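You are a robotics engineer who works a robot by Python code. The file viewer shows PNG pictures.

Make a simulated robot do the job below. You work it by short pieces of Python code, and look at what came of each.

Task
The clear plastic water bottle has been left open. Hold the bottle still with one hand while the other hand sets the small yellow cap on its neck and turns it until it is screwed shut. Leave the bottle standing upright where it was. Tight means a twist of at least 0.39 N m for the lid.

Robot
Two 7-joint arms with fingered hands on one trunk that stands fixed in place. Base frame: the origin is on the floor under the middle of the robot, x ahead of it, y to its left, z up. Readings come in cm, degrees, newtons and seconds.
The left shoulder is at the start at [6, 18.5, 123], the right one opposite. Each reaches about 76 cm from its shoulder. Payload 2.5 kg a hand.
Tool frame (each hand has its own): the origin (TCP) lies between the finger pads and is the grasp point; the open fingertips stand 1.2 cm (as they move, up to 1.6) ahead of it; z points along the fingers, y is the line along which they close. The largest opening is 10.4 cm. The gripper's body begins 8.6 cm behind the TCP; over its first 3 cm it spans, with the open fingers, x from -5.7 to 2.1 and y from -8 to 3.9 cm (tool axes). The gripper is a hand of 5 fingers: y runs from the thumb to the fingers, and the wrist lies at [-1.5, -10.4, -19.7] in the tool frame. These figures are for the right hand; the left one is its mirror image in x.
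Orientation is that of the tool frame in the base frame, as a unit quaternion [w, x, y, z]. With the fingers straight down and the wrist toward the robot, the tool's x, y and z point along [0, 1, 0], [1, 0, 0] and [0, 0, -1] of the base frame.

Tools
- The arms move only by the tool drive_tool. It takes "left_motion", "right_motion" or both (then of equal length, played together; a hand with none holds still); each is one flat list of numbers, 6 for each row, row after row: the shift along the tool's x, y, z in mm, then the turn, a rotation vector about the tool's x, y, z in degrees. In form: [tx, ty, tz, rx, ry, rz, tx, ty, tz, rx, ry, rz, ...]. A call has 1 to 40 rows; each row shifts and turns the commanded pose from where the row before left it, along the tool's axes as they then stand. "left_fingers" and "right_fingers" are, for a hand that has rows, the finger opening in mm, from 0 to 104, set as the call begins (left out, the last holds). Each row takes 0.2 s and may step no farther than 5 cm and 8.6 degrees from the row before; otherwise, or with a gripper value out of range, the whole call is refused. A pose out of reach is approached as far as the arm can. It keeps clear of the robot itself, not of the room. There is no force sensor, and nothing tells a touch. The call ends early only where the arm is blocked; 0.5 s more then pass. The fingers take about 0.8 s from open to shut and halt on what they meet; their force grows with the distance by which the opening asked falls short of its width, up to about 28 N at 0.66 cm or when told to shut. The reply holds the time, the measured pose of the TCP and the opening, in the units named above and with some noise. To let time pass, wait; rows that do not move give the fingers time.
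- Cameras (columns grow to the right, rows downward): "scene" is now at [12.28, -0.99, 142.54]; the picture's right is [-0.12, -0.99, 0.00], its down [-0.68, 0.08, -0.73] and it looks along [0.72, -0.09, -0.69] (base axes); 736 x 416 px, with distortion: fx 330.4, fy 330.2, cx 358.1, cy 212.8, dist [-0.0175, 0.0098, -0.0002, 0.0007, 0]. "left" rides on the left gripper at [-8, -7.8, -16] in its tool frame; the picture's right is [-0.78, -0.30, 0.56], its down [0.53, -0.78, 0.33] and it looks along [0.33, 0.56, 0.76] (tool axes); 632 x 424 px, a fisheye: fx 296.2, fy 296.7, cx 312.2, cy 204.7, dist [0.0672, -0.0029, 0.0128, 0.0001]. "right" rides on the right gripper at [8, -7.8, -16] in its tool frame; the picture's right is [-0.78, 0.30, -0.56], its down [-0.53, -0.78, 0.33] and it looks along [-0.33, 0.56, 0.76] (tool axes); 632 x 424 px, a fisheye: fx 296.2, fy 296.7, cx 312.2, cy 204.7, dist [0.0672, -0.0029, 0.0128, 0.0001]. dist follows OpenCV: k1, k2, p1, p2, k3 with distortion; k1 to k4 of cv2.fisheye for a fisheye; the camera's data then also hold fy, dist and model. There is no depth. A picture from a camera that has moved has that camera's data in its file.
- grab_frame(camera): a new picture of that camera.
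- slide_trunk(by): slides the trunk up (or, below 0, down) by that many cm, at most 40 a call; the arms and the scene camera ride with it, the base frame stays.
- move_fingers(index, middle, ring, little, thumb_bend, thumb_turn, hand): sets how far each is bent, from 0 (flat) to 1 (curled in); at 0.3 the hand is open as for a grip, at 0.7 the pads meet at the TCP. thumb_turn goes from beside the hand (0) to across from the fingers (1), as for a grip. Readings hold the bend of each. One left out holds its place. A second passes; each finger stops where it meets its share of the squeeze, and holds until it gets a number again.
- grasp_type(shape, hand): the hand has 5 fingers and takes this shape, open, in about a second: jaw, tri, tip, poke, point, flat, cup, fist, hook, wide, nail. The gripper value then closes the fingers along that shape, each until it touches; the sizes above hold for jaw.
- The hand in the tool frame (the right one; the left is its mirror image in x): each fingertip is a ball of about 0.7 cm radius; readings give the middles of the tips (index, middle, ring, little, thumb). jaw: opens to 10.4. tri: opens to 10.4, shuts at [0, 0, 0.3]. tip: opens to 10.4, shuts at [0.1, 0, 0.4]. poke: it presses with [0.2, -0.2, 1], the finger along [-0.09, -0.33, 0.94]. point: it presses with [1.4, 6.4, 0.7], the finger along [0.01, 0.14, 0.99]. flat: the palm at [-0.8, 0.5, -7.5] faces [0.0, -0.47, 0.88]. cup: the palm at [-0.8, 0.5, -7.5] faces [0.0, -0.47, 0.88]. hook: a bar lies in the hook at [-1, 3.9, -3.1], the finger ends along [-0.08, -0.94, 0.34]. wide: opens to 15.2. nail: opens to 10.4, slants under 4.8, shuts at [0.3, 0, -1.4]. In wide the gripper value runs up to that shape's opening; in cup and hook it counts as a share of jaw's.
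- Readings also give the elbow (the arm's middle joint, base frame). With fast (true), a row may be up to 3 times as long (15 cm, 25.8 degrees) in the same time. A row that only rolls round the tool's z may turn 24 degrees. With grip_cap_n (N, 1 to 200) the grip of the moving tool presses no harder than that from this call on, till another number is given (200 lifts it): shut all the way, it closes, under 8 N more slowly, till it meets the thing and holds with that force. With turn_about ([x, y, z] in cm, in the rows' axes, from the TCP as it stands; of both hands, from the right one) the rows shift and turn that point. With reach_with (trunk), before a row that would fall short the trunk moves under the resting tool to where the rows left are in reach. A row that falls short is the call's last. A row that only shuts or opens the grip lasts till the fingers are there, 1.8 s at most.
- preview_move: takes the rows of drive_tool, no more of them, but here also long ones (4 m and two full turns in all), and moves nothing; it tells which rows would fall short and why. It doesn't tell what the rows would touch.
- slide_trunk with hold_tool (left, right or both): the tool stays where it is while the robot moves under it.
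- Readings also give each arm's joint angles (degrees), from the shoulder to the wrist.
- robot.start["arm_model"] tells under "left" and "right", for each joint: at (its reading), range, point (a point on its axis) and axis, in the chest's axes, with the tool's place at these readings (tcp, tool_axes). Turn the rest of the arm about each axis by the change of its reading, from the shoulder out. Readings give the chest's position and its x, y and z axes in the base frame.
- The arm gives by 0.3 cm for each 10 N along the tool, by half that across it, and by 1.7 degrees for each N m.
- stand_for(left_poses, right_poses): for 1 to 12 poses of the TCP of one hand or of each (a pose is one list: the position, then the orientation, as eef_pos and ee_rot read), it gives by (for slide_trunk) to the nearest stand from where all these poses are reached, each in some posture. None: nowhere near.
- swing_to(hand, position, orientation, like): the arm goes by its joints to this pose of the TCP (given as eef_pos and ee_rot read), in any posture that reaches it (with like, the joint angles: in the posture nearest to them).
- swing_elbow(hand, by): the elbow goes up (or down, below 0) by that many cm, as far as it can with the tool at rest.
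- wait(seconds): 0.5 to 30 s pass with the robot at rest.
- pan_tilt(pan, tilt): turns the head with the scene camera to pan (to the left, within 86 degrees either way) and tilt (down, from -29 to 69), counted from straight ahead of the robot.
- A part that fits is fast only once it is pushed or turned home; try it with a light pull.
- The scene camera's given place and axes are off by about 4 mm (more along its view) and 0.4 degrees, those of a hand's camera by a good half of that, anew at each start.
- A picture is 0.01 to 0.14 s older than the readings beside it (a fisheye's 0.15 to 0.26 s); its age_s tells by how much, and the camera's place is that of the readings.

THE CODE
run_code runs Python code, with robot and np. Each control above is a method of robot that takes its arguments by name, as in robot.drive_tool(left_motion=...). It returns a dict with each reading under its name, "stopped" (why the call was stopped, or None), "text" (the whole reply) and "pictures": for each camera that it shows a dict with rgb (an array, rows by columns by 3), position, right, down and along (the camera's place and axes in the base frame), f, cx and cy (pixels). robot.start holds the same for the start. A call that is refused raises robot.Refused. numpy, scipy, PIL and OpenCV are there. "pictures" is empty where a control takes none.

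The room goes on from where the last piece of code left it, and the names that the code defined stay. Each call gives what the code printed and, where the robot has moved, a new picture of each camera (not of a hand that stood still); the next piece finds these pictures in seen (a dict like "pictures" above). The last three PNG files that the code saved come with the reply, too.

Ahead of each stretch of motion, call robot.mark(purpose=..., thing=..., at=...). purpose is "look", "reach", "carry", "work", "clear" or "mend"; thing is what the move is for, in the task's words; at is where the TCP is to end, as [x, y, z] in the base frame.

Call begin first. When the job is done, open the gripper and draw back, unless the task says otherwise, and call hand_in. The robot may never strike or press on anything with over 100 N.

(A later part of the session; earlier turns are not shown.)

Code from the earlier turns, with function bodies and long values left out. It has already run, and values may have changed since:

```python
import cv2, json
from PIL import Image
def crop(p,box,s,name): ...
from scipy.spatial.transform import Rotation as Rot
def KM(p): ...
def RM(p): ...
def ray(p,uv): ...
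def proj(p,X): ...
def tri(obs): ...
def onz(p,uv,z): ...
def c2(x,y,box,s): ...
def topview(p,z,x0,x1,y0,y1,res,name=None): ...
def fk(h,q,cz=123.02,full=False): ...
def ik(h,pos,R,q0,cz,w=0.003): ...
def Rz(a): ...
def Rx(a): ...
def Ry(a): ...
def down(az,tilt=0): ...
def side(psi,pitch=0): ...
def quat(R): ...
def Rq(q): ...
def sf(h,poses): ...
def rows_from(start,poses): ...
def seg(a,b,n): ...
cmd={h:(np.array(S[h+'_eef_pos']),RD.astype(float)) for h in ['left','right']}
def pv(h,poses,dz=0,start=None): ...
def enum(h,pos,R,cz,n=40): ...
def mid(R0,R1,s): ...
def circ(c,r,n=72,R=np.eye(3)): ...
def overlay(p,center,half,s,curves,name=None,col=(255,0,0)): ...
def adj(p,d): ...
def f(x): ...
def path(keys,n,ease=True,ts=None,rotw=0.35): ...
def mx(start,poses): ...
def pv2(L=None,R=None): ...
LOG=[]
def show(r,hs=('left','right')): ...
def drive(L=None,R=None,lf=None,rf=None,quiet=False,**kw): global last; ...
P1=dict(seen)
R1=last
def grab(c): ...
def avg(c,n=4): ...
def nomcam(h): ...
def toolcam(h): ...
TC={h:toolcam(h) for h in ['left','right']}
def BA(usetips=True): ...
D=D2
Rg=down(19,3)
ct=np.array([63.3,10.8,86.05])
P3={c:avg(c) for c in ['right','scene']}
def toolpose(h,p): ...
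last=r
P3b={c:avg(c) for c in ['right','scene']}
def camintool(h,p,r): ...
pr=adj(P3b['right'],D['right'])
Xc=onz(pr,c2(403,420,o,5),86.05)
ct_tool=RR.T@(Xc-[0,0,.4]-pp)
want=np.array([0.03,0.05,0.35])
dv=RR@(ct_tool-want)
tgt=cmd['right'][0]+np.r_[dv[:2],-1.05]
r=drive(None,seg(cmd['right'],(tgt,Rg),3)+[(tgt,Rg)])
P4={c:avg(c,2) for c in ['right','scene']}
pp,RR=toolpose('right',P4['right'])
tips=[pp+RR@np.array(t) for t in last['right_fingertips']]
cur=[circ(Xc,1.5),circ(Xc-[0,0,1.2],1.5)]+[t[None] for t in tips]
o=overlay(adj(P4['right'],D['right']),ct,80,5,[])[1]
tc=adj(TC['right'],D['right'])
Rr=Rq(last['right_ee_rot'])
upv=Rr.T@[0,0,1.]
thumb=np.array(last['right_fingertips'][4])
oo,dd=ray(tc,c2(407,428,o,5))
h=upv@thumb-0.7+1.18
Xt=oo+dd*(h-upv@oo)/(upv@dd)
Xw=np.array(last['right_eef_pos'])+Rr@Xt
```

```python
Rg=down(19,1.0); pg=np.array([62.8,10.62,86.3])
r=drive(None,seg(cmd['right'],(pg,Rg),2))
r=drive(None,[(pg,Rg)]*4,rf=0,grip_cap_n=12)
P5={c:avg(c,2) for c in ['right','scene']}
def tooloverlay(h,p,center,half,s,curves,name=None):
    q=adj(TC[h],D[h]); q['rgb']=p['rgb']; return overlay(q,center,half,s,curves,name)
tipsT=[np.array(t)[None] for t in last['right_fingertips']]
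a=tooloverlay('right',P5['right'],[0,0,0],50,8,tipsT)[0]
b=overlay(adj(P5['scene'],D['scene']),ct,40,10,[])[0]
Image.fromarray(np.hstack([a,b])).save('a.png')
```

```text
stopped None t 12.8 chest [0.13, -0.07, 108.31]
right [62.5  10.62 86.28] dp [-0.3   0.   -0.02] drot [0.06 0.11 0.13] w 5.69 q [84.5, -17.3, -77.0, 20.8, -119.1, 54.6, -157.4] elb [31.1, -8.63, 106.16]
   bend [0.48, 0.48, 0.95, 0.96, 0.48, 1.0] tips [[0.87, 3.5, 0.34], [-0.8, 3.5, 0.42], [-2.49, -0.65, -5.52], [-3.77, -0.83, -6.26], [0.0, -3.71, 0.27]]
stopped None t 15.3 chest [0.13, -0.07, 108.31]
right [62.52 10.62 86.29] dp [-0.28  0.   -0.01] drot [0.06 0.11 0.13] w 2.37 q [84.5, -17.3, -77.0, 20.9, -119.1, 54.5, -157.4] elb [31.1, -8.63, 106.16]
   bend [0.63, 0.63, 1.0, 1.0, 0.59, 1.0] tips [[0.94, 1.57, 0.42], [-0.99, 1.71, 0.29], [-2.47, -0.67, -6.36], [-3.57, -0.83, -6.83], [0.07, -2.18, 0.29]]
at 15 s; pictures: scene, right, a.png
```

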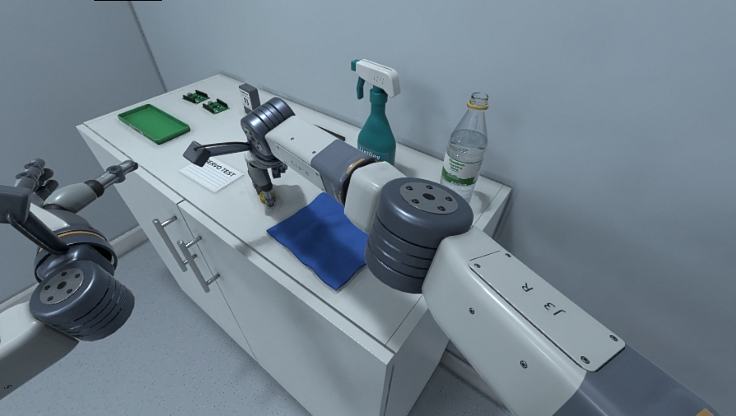

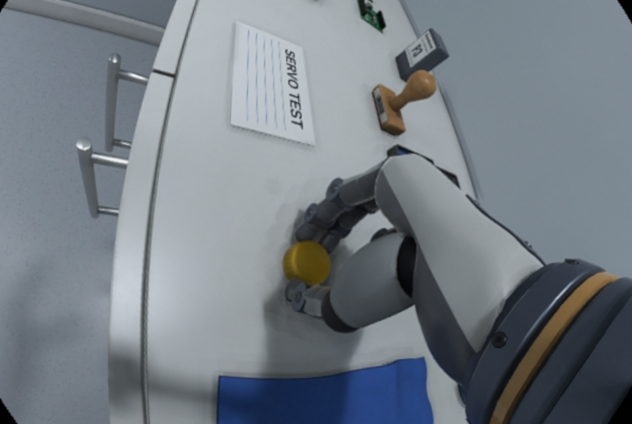

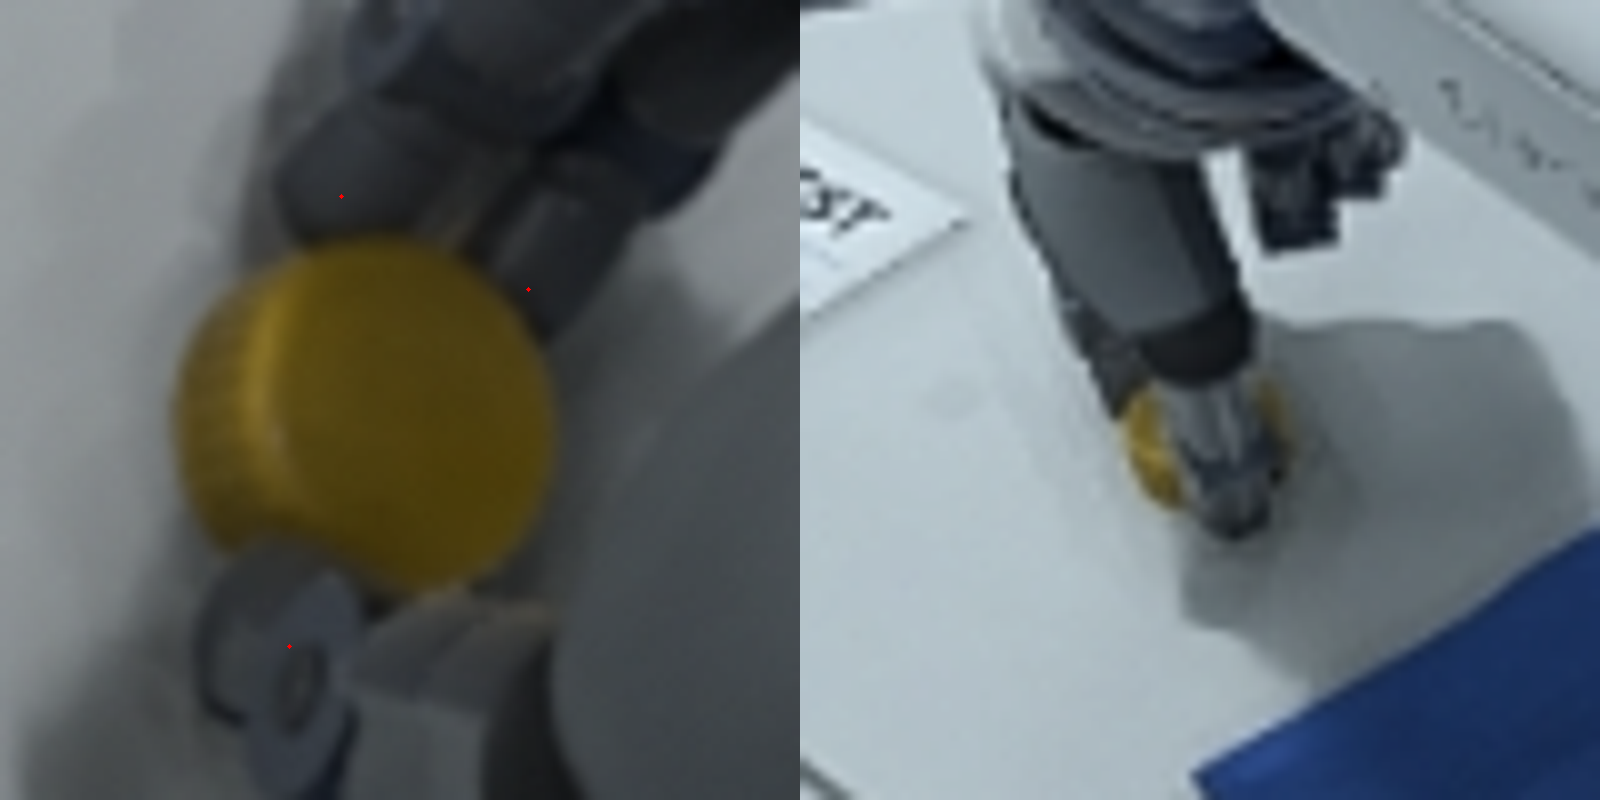

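```python
Rgrip=Rq(last['right_ee_rot']); capup_tool=Rgrip.T@[0,0,1.]; print(capup_tool)
cmd['right']=(cmd['right'][0]+[-.15,0,0],cmd['right'][1])
bot=np.array([58.15,-25.35])
n=24
hover=(np.r_[bot,110.3],down(12,1.0))
Rp=path([cmd['right'],(np.array([61.5,9.5,90.5]),down(19,1)),(np.array([54.5,-8,106.]),down(14,1)),(np.array([56.5,-20,111.]),down(12,1)),hover],20)
Rp+= [Rp[-1]]*(n-len(Rp))
for psi in [-72,-76]:
    gL=(np.r_[bot,95.0],side(psi)); pre=(gL[0]-10*gL[1][:,2],gL[1])
    Lp=path([cmd['left'],(np.array([52,5,98.]),side(-45)),pre],n-6); Lp=[cmd['left']]*6+Lp
    print(mx(cmd['left'],Lp),mx(cmd['right'],Rp))
    print(pv2(Lp+seg(pre,gL,4),Rp+[Rp[-1]]*4))
    st=[(np.r_[bot,107.],down(a,1)) for a in range(12,-81,-8)]
    print(pv2(Lp+seg(pre,gL,3)+[gL]*len(st),Rp+[Rp[-1]]*3+st).split('\n')[0])
```

```text
[ 0.    0.02 -1.  ]
(np.float64(30.0), np.float64(4.5)) (np.float64(28.6), np.float64(0.5))
right hand would fall short: row 20 (row 20: joint 7 at its end (1 is at the shoulder); short by 0.7 cm and 0.0 degrees; another posture of the arm reaches the last pose; with reach_with the robot looks for a place from which the rows are in reach)
left fingertips at the last pose, as now bent (base frame): [[63.7, -23.8, 95.6], [63.8, -23.9, 93.9], [63.8, -23.5, 92.2], [62.9, -21.8, 90.7], [52.6, -27.3, 95.0]]
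right fingertips at the last pose, as now bent (base frame): [[59.6, -24.2, 109.9], [60.1, -25.9, 110.0], [57.9, -28.0, 116.5], [58.1, -29.1, 117.0], [56.0, -25.7, 109.9]]
right hand would fall short: row 20 (row 20: joint 7 at its end (1 is at the shoulder); short by 0.7 cm and 0.0 degrees; another posture of the arm reaches the last pose; with reach_with the robot looks for a place from which the rows are in reach)
(np.float64(30.0), np.float64(4.5)) (np.float64(28.6), np.float64(0.5))
right hand would fall short: row 20 (row 20: joint 7 at its end (1 is at the shoulder); short by 0.7 cm and 0.0 degrees; another posture of the arm reaches the last pose; with reach_with the robot looks for a place from which the rows are in reach)
left fingertips at the last pose, as now bent (base frame): [[63.8, -24.2, 95.6], [63.9, -24.3, 93.9], [63.9, -23.9, 92.2], [63.2, -22.1, 90.7], [52.4, -27.0, 95.0]]
right fingertips at the last pose, as now bent (base frame): [[59.6, -24.2, 109.9], [60.1, -25.9, 110.0], [57.9, -28.0, 116.5], [58.1, -29.1, 117.0], [56.0, -25.7, 109.9]]
right hand would fall short: row 20 (row 20: joint 7 at its end (1 is at the shoulder); short by 0.7 cm and 0.0 degrees; another posture of the arm reaches the last pose; with reach_with the robot looks for a place from which the rows are in reach)
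at 15 s; pictures: scene
```

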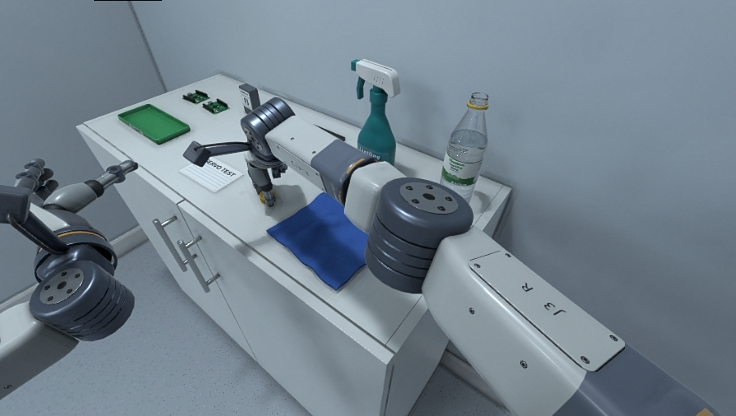

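```python
hover=(np.r_[bot,110.3],down(5,1.0))
n=22
Rp=path([cmd['right'],(np.array([61.5,9.5,90.5]),down(19,1)),(np.array([54.5,-8,106.]),down(11,1)),(np.array([56.5,-20,110.6]),down(6,1)),hover],19)
Rp+= [Rp[-1]]*(n-len(Rp))
psi=-73
gL=(np.r_[bot,95.0],side(psi)); pre=(gL[0]-10*gL[1][:,2],gL[1])
Lp=path([cmd['left'],(np.array([52,5,98.]),side(-45)),pre],n-5); Lp=[cmd['left']]*5+Lp
st=[(np.r_[bot,107.],down(a,1)) for a in range(5,-100,-8)]
print(pv2(Lp+seg(pre,gL,3)+[gL]*len(st),Rp+[Rp[-1]]*3+st).split('\n')[0])
t=pv2(Lp,Rp); print(t); assert 'every row' in t
robot.mark(purpose='carry',thing='small yellow cap to the bottle neck, other hand to the bottle',at=list(map(float,hover[0])))
r=drive(Lp,Rp)
r=robot.wait(seconds=0.5); show(r); last=r; R6=r
P6={c:avg(c,3) for c in ['right','scene','left']}
```

```text
right hand would fall short: row 38, 39 (row 38: the arm is stretched; short by 0.1 cm and 6.0 degrees; the last pose is in reach with the trunk moved by 10.0 cm; with reach_with the robot looks for a place from which the rows are in reach)
every row is in reach
left fingertips at the last pose, as now bent (base frame): [[60.8, -14.4, 95.6], [60.9, -14.4, 93.9], [60.9, -14.0, 92.2], [60.1, -12.3, 90.7], [49.6, -17.7, 95.0]]
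right fingertips at the last pose, as now bent (base frame): [[59.7, -24.3, 109.9], [60.0, -26.1, 110.0], [57.6, -27.9, 116.6], [57.6, -29.0, 117.1], [56.0, -25.5, 109.9]]
stopped None t 20.1 chest [0.01, 0.0, 108.07]
left [ 54.94 -15.73  94.96] dp [-0.29  0.06 -0.04] drot [ 0.03 -0.23 -0.09] w 10.37 q [41.9, 9.3, -57.3, 88.5, -19.3, -26.0, 146.6] elb [24.69, 20.86, 88.83]
   bend [0.3, 0.3, 0.3, 0.3, 0.3, 0.97] tips [[-0.6, 5.76, 0.27], [1.16, 5.88, 0.43], [2.77, 5.96, -0.01], [4.23, 5.65, -1.88], [-0.01, -5.86, 0.22]]
right [ 58.16 -25.29 110.44] dp [0.01 0.06 0.14] drot [-0.37  0.01 -0.06] w 2.22 q [111.9, 40.1, -78.2, 60.5, -98.7, 84.4, -164.7] elb [25.96, -34.35, 116.42]
   bend [0.64, 0.62, 1.0, 1.0, 0.59, 1.0] tips [[0.94, 1.57, 0.42], [-0.9, 1.69, 0.39], [-2.56, -0.4, -6.5], [-3.65, -0.55, -7.08], [-0.02, -2.21, 0.37]]
stopped None t 20.6 chest [0.01, 0.0, 108.07]
left [ 54.9  -15.75  94.93] dp [-0.33  0.04 -0.07] drot [ 0.03 -0.23 -0.09] w 10.37 q [41.9, 9.2, -57.3, 88.6, -19.3, -26.2, 146.5] elb [24.69, 20.86, 88.83]
   bend [0.3, 0.3, 0.3, 0.3, 0.3, 0.97] tips [[-0.6, 5.76, 0.27], [1.16, 5.88, 0.43], [2.77, 5.96, -0.01], [4.23, 5.65, -1.88], [-0.01, -5.86, 0.22]]
right [ 58.16 -25.3  110.41] dp [0.01 0.05 0.11] drot [-0.37  0.01 -0.06] w 2.22 q [111.8, 40.1, -78.2, 60.5, -98.7, 84.3, -164.7] elb [25.96, -34.35, 116.42]
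   bend [0.64, 0.62, 1.0, 1.0, 0.59, 1.0] tips [[0.94, 1.57, 0.42], [-0.9, 1.69, 0.39], [-2.56, -0.4, -6.5], [-3.65, -0.55, -7.08], [-0.02, -2.21, 0.37]]
at 21 s; pictures: scene, right, left
```

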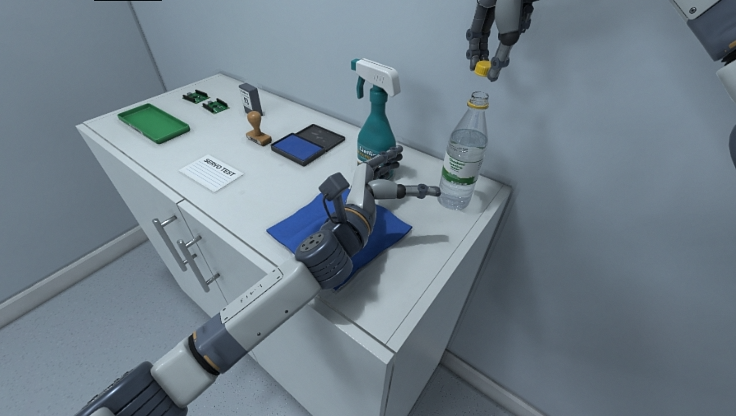

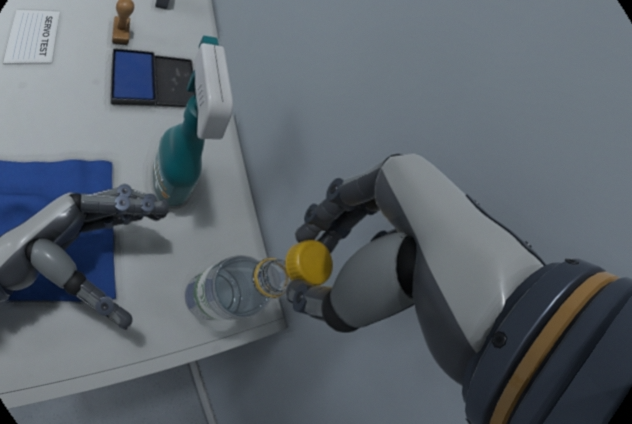

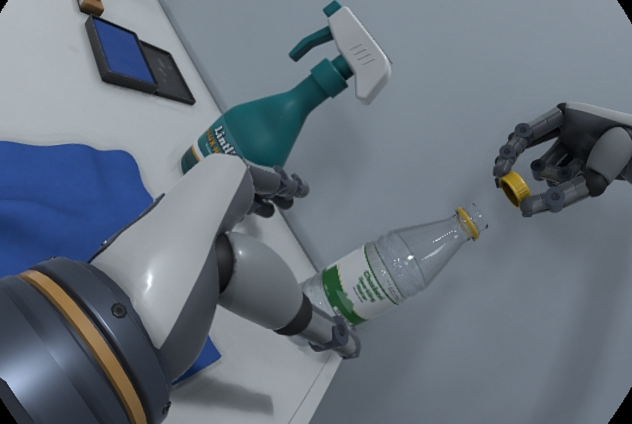

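```python
def planeview(p,c,hw,hh,res,grid=1,curves=(),vertical=True):
    # picture of the plane through c that faces the camera (upright if vertical)
    c=np.array(c,float); d=c-np.array(p['position'])
    if vertical: d[2]=0
    d/=np.linalg.norm(d); u=np.cross(d,[0,0,1.]); u/=np.linalg.norm(u); w=np.cross(u,d)
    us=np.arange(-hw,hw,res); vs=np.arange(hh,-hh,-res); U,V=np.meshgrid(us,vs)
    W=c+U.reshape(-1,1)*u+V.reshape(-1,1)*w
    uv=proj(p,W).astype(np.float32).reshape(U.shape+(2,))
    im=np.ascontiguousarray(cv2.remap(p['rgb'],uv[...,0],uv[...,1],cv2.INTER_CUBIC))
    if grid:
        for a in np.arange(-int(hw),int(hw)+1,grid):
            x=int(round((a+hw)/res)); cv2.line(im,(x,0),(x,12),(255,255,0),1); cv2.putText(im,'%g'%a,(x+2,22),0,.35,(255,255,0),1)
        for z in np.arange(np.ceil(c[2]-hh),c[2]+hh,grid):
            y=int(round((hh-(z-c[2]))/res)); cv2.line(im,(0,y),(12,y),(255,255,0),1); cv2.putText(im,'%g'%z,(14,y+4),0,.35,(255,255,0),1)
    o=np.array(p['position'])
    for cv in curves:
        r=np.atleast_2d(cv)-o; s=((c-o)@d)/(r@d); Q=o+r*s[:,None]-c; xy=np.c_[(Q@u+hw)/res,(hh-Q@w)/res]
        if len(xy)==1: cv2.circle(im,tuple(np.round(xy[0]).astype(int)),2,(255,0,0),-1)
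        else: cv2.polylines(im,[np.round(xy*16).astype(np.int32)],False,(255,0,0),1,cv2.LINE_AA,4)
    return im,(c,u,w,hw,hh,res)
def pvpt(fr,x,y):
    c,u,w,hw,hh,res=fr; return c+u*(x*res-hw)+w*(hh-y*res)
A6={c:adj(P6[c],D[c]) for c in P6}
ax=[np.array([np.r_[bot,84],np.r_[bot,114]])]
a,fa=planeview(A6['left'],np.r_[bot,99],6,15,.03,curves=ax); b,fb=planeview(A6['scene'],np.r_[bot,99],6,15,.03,curves=ax); c_,fc=planeview(A6['right'],np.r_[bot,99],6,15,.03,curves=ax)
Image.fromarray(np.hstack([a,b,c_])).save('a.png')
a,fa2=planeview(A6['left'],np.r_[bot,108],4,5,.0125,curves=ax); b,fb2=planeview(A6['scene'],np.r_[bot,108],4,5,.0125,curves=ax)
Image.fromarray(np.hstack([a,b])).save('b.png')
print(fa[1],fb[1],fc[1],A6['left']['position'])
```

```text
[-0.82 -0.57  0.  ] [-0.46 -0.89  0.  ] [-0.67 -0.74  0.  ] [ 42.68  -2.87 103.37]
at 21 s; pictures: a.png, b.png
```

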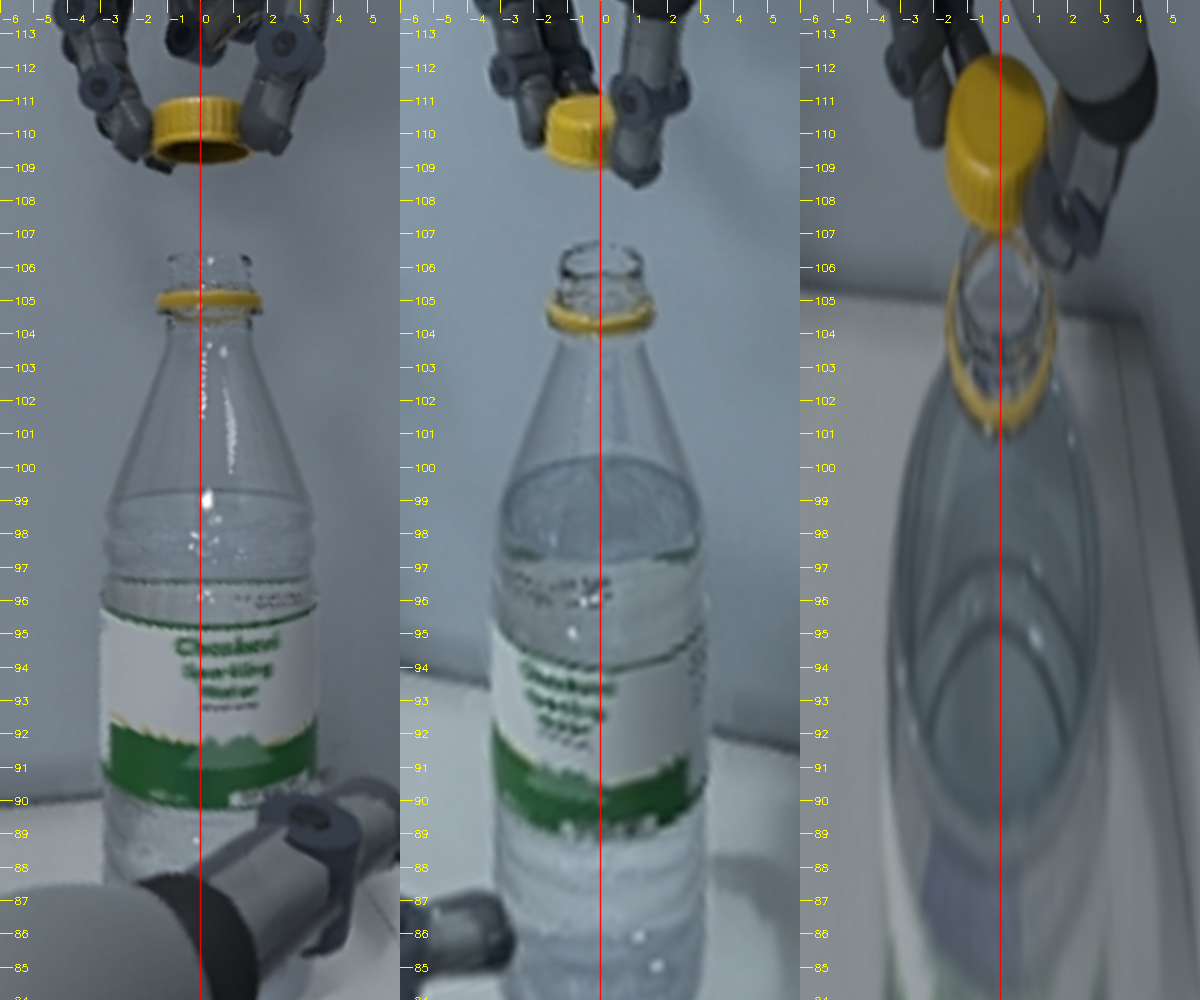

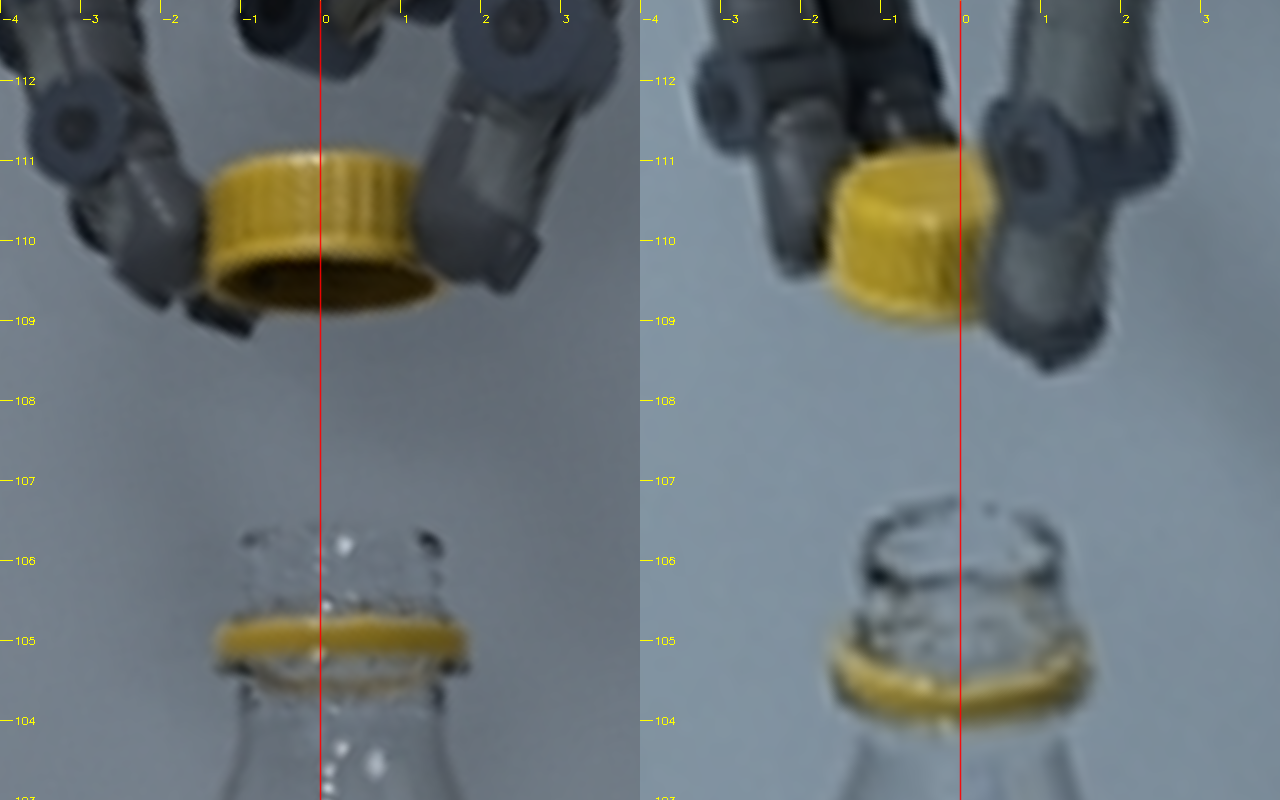

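```python
Rl=side(psi)
gp=np.r_[bot,95.0]+0.2*Rl[:,2]+[.2,0,0]
Lp=path([cmd['left'],(gp,Rl)],7)+[(gp,Rl)]
t=pv2(Lp,None); print(t); assert 'every row' in t
robot.mark(purpose='reach',thing='clear plastic water bottle',at=list(map(float,gp)))
r=drive(Lp,None); R7=r
P7={c:avg(c,2) for c in ['right','scene','left']}
A7={c:adj(P7[c],D[c]) for c in P7}
pl=np.array(r['left_eef_pos']); RL=Rq(r['left_ee_rot']); tips=[pl+RL@np.array(t) for t in r['left_fingertips']]; print(np.array(tips))
cur=[circ(np.r_[bot,z],3.22) for z in [91,96.1]]+[circ(np.r_[bot,104.95],1.55)]+[t[None] for t in tips]
Image.fromarray(np.hstack([overlay(A7[c],np.r_[bot,97],h,s,cur)[0] for c,h,s in [('right',100,4),('scene',80,5)]])).save('a.png')
overlay(A7['left'],np.r_[bot,97],200,2,cur,'b.png')
```

```text
every row is in reach
left fingertips at the last pose, as now bent (base frame): [[63.9, -24.1, 95.6], [64.1, -24.2, 93.9], [64.0, -23.8, 92.2], [63.2, -22.1, 90.7], [52.7, -27.4, 95.0]]
stopped None t 22.6 chest [0.01, 0.0, 108.05]
left [ 58.25 -25.51  95.15] dp [-0.16  0.03  0.15] drot [ 0.03 -0.23 -0.09] w 10.37 q [51.5, -11.9, -60.0, 57.7, -36.8, -20.8, 163.6] elb [26.92, 10.87, 92.51]
   bend [0.3, 0.3, 0.3, 0.3, 0.3, 0.97] tips [[-0.6, 5.76, 0.27], [1.16, 5.88, 0.43], [2.77, 5.96, -0.01], [4.23, 5.65, -1.88], [-0.01, -5.86, 0.22]]
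[[ 63.84 -24.09  95.77]
 [ 64.01 -24.21  94.01]
 [ 63.96 -23.77  92.4 ]
 [ 63.13 -22.07  90.94]
 [ 52.71 -27.42  95.14]]
at 23 s; pictures: scene, left, a.png, b.png
```

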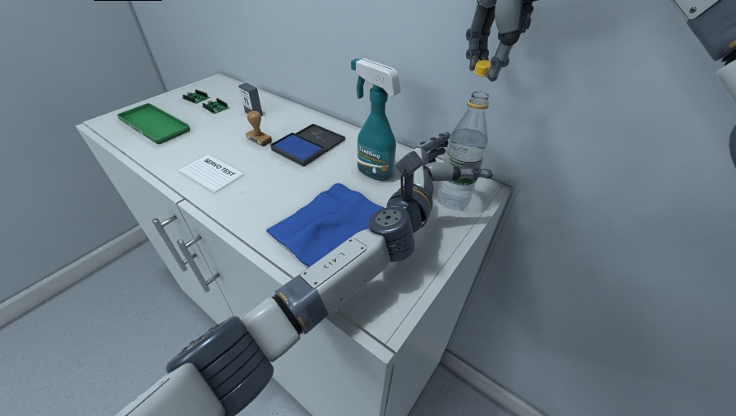

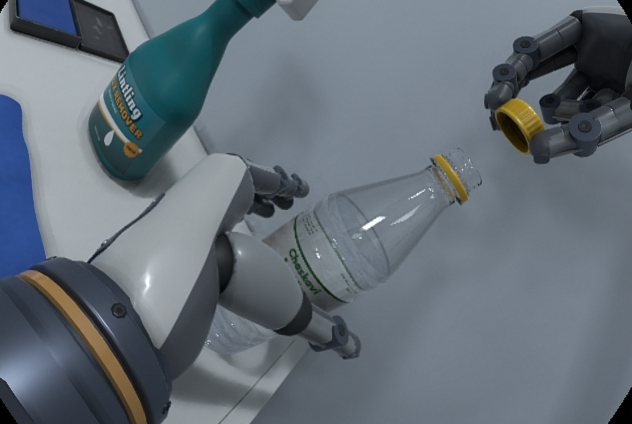

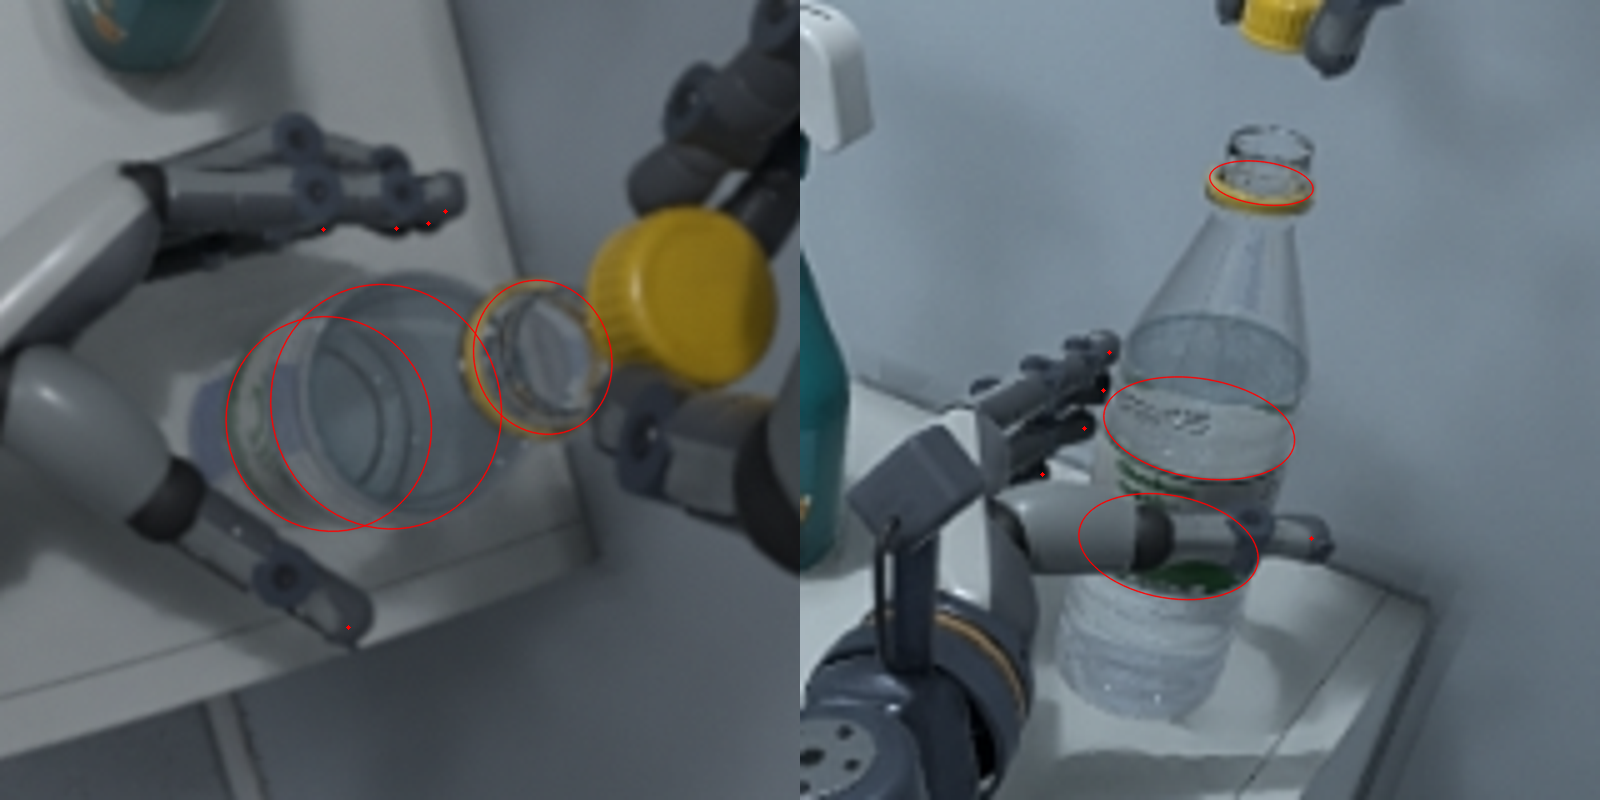

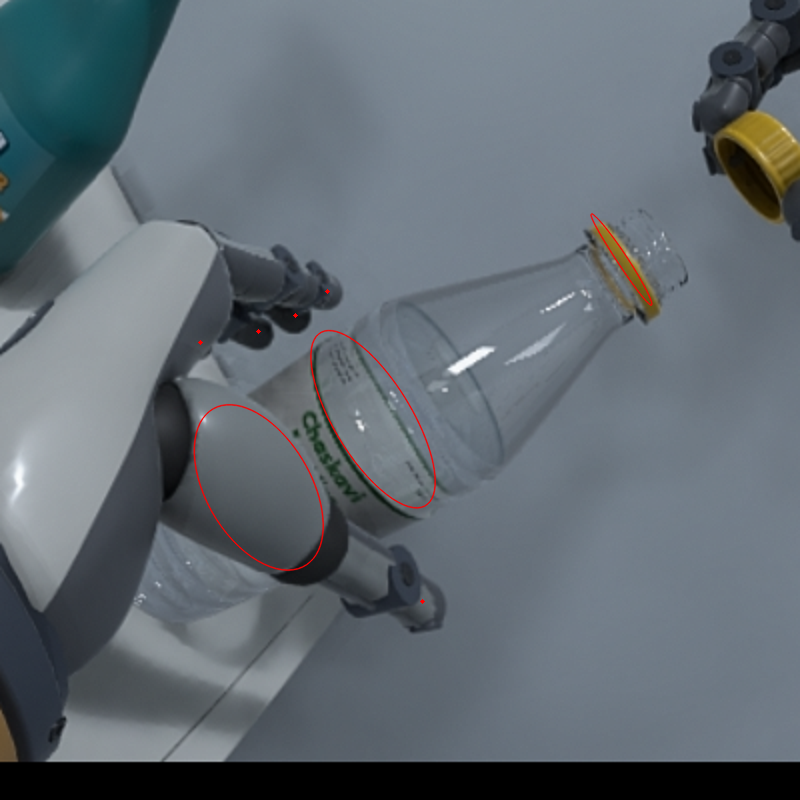

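```python
gp2=cmd['left'][0]-0.42*Rl[:,1]
r=drive(seg(cmd['left'],(gp2,Rl),2),None,lf=76,quiet=True)
r=drive([(gp2,Rl)],None,lf=0,grip_cap_n=6)
r=drive([(gp2,Rl)]*3,None,lf=0,grip_cap_n=22); show(r,['right']); R8=r
P8={c:avg(c,3) for c in ['right','scene','left']}
A8={c:adj(P8[c],D[c]) for c in P8}
a,fa=planeview(A8['left'],np.r_[bot,99],6,15,.03,curves=ax); b,fb=planeview(A8['scene'],np.r_[bot,99],6,15,.03,curves=ax); c_,fc=planeview(A8['right'],np.r_[bot,99],6,15,.03,curves=ax)
Image.fromarray(np.hstack([a,b,c_])).save('a.png')
a,fa2=planeview(A8['left'],np.r_[bot,108],4,5,.0125,curves=ax); b,fb2=planeview(A8['scene'],np.r_[bot,108],4,5,.0125,curves=ax)
Image.fromarray(np.hstack([a,b])).save('b.png')
```

```text
stopped None t 25.0 chest [-0.08, 0.01, 107.97]
left [ 57.86 -25.56  94.98] dp [-0.15  0.1  -0.02] drot [ 0.1  -0.28 -0.03] w 5.82 q [53.1, -10.4, -64.2, 59.1, -37.0, -23.1, 168.3] elb [27.43, 11.8, 92.99]
   bend [0.47, 0.48, 0.47, 0.51, 0.47, 1.0] tips [[-0.59, 3.67, 0.33], [1.05, 3.59, 0.42], [2.75, 3.68, -0.01], [4.1, 3.42, -1.25], [-0.06, -3.64, 0.3]]
stopped None t 25.9 chest [-0.08, 0.01, 107.97]
left [ 57.86 -25.57  95.  ] dp [-0.15  0.09  0.  ] drot [ 0.36 -0.47 -0.03] w 4.96 q [53.1, -10.4, -64.2, 59.0, -37.3, -23.0, 168.3] elb [27.42, 11.57, 92.93]
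   bend [0.49, 0.49, 0.49, 0.52, 0.55, 1.0] tips [[-0.39, 3.45, 0.44], [1.16, 3.41, 0.41], [2.76, 3.62, -0.05], [4.37, 3.28, -1.23], [-0.02, -3.4, 0.36]]
stopped None t 25.9 chest [-0.08, 0.01, 107.97]
right [ 58.17 -25.3  110.41] dp [0.02 0.05 0.11] drot [-0.37  0.01 -0.06] w 2.26 q [111.9, 40.0, -78.1, 60.3, -98.7, 84.4, -164.7] elb [26.15, -34.54, 116.59]
   bend [0.63, 0.62, 1.0, 1.0, 0.59, 1.0] tips [[0.94, 1.57, 0.42], [-0.9, 1.69, 0.39], [-2.56, -0.4, -6.5], [-3.65, -0.55, -7.08], [-0.02, -2.21, 0.37]]
at 26 s; pictures: scene, left, a.png, b.png
```

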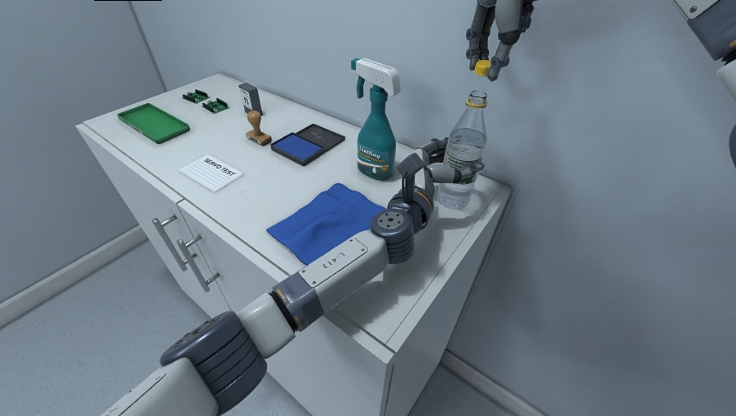

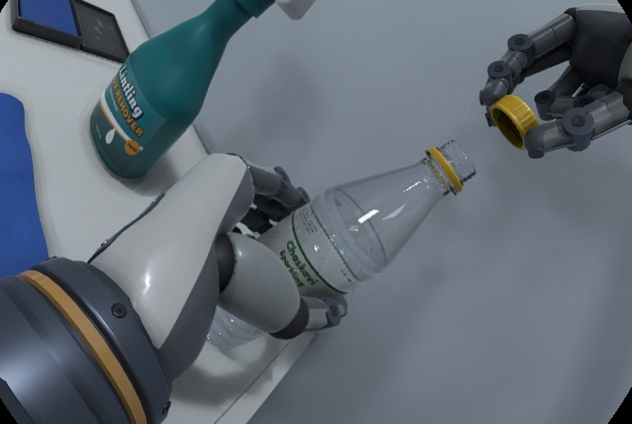

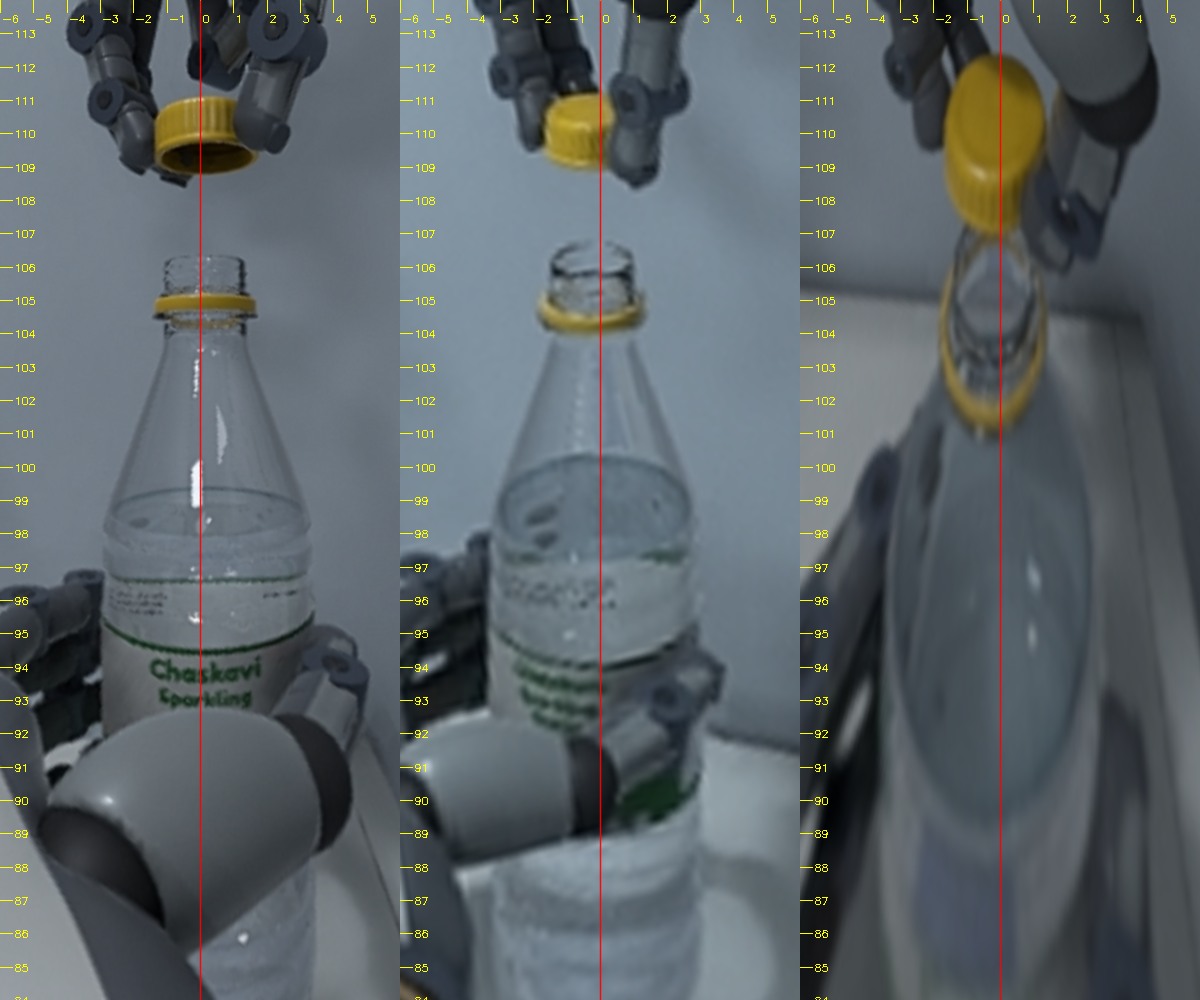

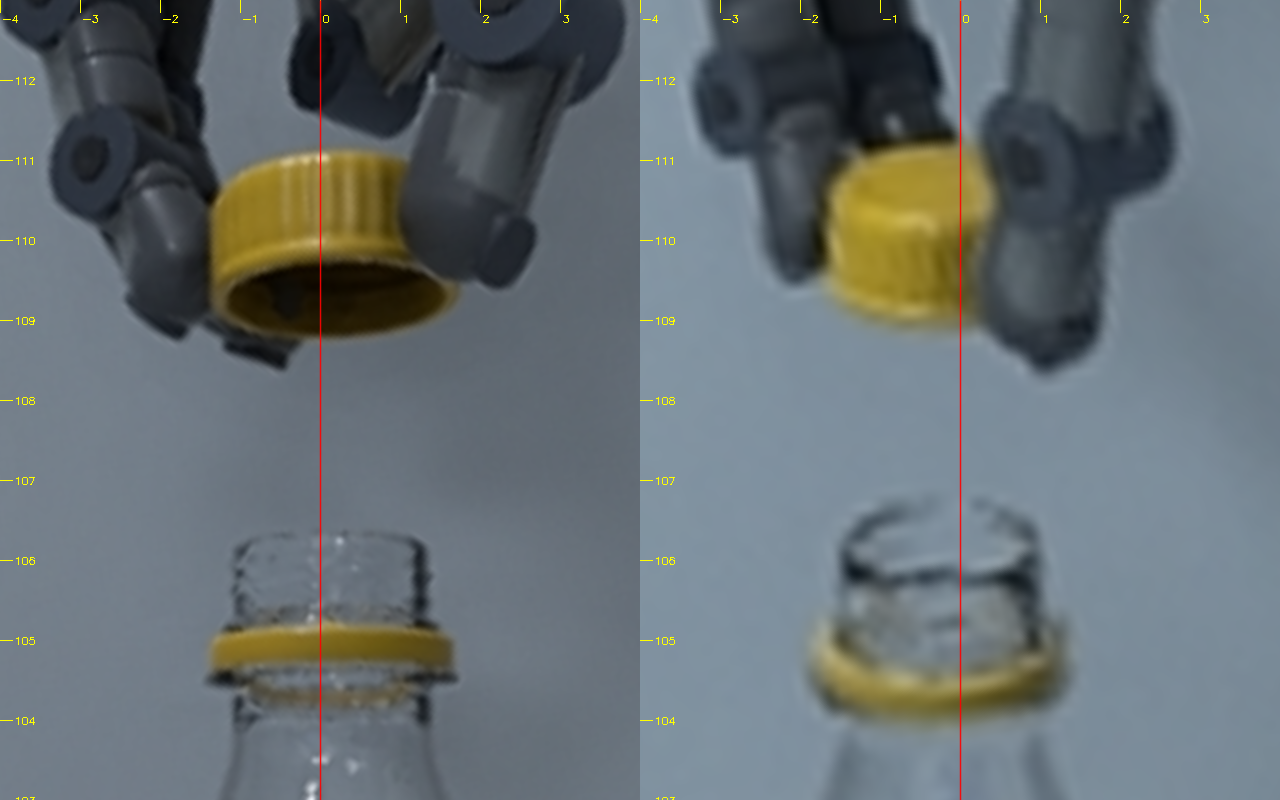

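```python
def look3(A,capb,neck,name='a.png',capR=np.eye(3)):
    cc=[circ(capb,1.53,R=capR),circ(capb+capR@[0,0,1.2],1.45,R=capR)]
    nn=[circ(neck,1.22),circ(neck-[0,0,1.15],1.53),circ(neck-[0,0,1.55],1.53)]
    rows=[]
    for cen,cv in [(capb+[0,0,.6],cc),(neck-[0,0,.7],nn)]:
        rows.append(np.hstack([overlay(A[c],cen,h,s,cv)[0] for c,h,s in [('left',40,7),('right',35,8),('scene',20,14)]]))
    Image.fromarray(np.vstack(rows)).save(name)
def rayto(p,X):
    o=np.array(p['position']); d=X-o; return o,d/np.linalg.norm(d)
def trir(rs,w=None):
    A=np.zeros((3,3));b=np.zeros(3)
    for i,(o,d) in enumerate(rs):
        M=(np.eye(3)-np.outer(d,d))*(1 if w is None else w[i]);A+=M;b+=M@o
    X=np.linalg.solve(A,b); return X,[np.linalg.norm(np.cross(X-o,d)).round(2) for o,d in rs]
capb=np.array([58.05,-25.35,109.4]); neck=np.array([58.2,-25.25,106.25])
look3(A8,capb,neck)
```

```text
at 26 s; pictures: a.png
```

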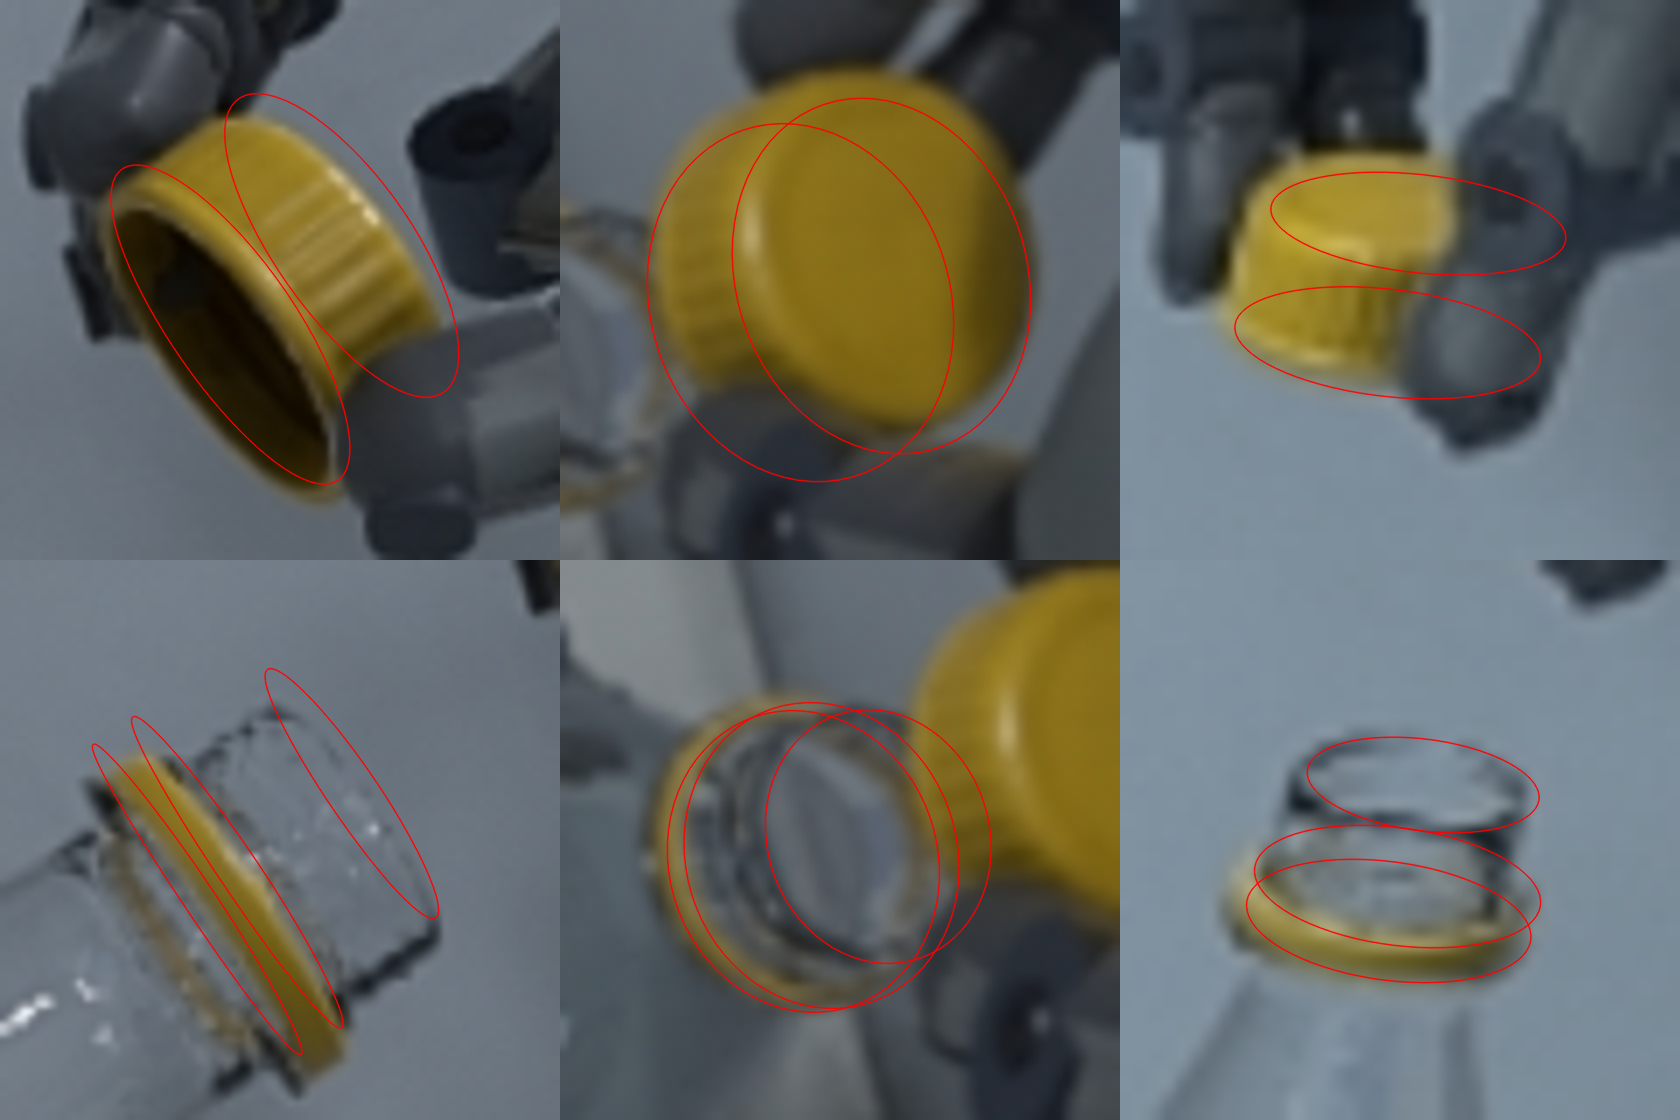

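```python
from scipy.spatial import ConvexHull
from scipy.ndimage import map_coordinates, gaussian_filter
def yel(p):
    a=p['rgb'].astype(float); return ((a[...,0]+a[...,1])/2-a[...,2])
def edgepts(p,cen,half,thr=0.45,s=6):
    u,v=proj(p,cen)[0]; x0,y0=int(u-half),int(v-half)
    Y=yel(p); xs=np.arange(0,2*half*s)/s
    Z=map_coordinates(Y,np.meshgrid(y0+xs,x0+xs,indexing='ij'),order=3,mode='nearest')
    return Z,(x0,y0),s
def capmodel(c,R,rb=1.53,rt=1.48,h=1.27):
    return np.vstack([circ(c,rb,48,R),circ(c+R@[0,0,.12],rb,48,R),circ(c+R@[0,0,h-.15],rt,48,R),circ(c+R@[0,0,h],rt-.15,48,R)])
def ringmodel(c,R=np.eye(3),r=1.53,h=.4):
    return np.vstack([circ(c,r,48,R),circ(c-R@[0,0,h],r,48,R)])
def sdist(uvh,pts):
    H=ConvexHull(uvh); return (pts@H.equations[:,:2].T+H.equations[:,2]).max(1)
def findedge(p,M,rng=6,n=60):
    uv=proj(p,M); H=ConvexHull(uv); poly=uv[np.r_[H.vertices,H.vertices[0]]]
    L=np.r_[0,np.cumsum(np.linalg.norm(np.diff(poly,axis=0),axis=1))]; t=np.linspace(0,L[-1],n,endpoint=False)
    f=lambda t:np.c_[np.interp(t%L[-1],L,poly[:,0]),np.interp(t%L[-1],L,poly[:,1])]
    Q=f(t); T=f(t+.5)-f(t-.5); N=np.c_[T[:,1],-T[:,0]]; N/=np.linalg.norm(N,axis=1)[:,None]
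    N*=np.sign(((Q-uv.mean(0))*N).sum(1))[:,None]
    Y=yel(p); out=[]; ss=np.arange(-rng,rng+.01,.1)
    for q,nn in zip(Q,N):
        P=q+ss[:,None]*nn; y=map_coordinates(Y,[P[:,1],P[:,0]],order=3,mode='nearest')
        bg=y[-12:].mean()
        if y.max()-bg<22 or bg>12: continue
        i0=np.where(y>bg+.5*(y.max()-bg))[0][-1]; pk=y[max(0,i0-20):i0+1].max(); i=np.where(y>bg+.5*(pk-bg))[0][-1]
        if i<3 or i>len(ss)-14: continue
        lum=map_coordinates(p['rgb'].astype(float).mean(2),[[P[min(i+25,len(ss)-1),1]],[P[min(i+25,len(ss)-1),0]]],order=1)[0]
        out.append(np.r_[P[i],lum])
    return np.array(out)
def showpts(A,E,cens,models,name='a.png'):
    rows=[]
    for k in cens:
        row=[]
        for c,h,s in [('left',40,7),('right',35,8),('scene',20,14)]:
            im,o=overlay(A[c],cens[k],h,s,[])
            if models:
                uv=proj(A[c],models[k]); H=ConvexHull(uv); cv2.polylines(im,[np.round(((uv[H.vertices]-o+.5)*s-.5)*16).astype(np.int32)],True,(255,0,0),1,cv2.LINE_AA,4)
            for i,e in enumerate(E[k,c]):
                xy=tuple(np.round((e[:2]-o+.5)*s-.5).astype(int)); cv2.circle(im,xy,2,(0,255,0),-1)
                if not models and i%3==0: cv2.putText(im,str(i),xy,0,.45,(0,255,255),1)
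            row.append(im)
        rows.append(np.hstack(row))
    Image.fromarray(np.vstack(rows)).save(name)
ringc=neck-[0,0,1.15]
E={}
for c in A8:
    rg={'left':9,'right':8,'scene':5}[c]
    E['cap',c]=findedge(A8[c],capmodel(capb,np.eye(3)),rg); E['ring',c]=findedge(A8[c],ringmodel(ringc),rg)
showpts(A8,E,{'cap':capb+[0,0,.6],'ring':ringc},None)
```

```text
at 26 s; pictures: a.png
```

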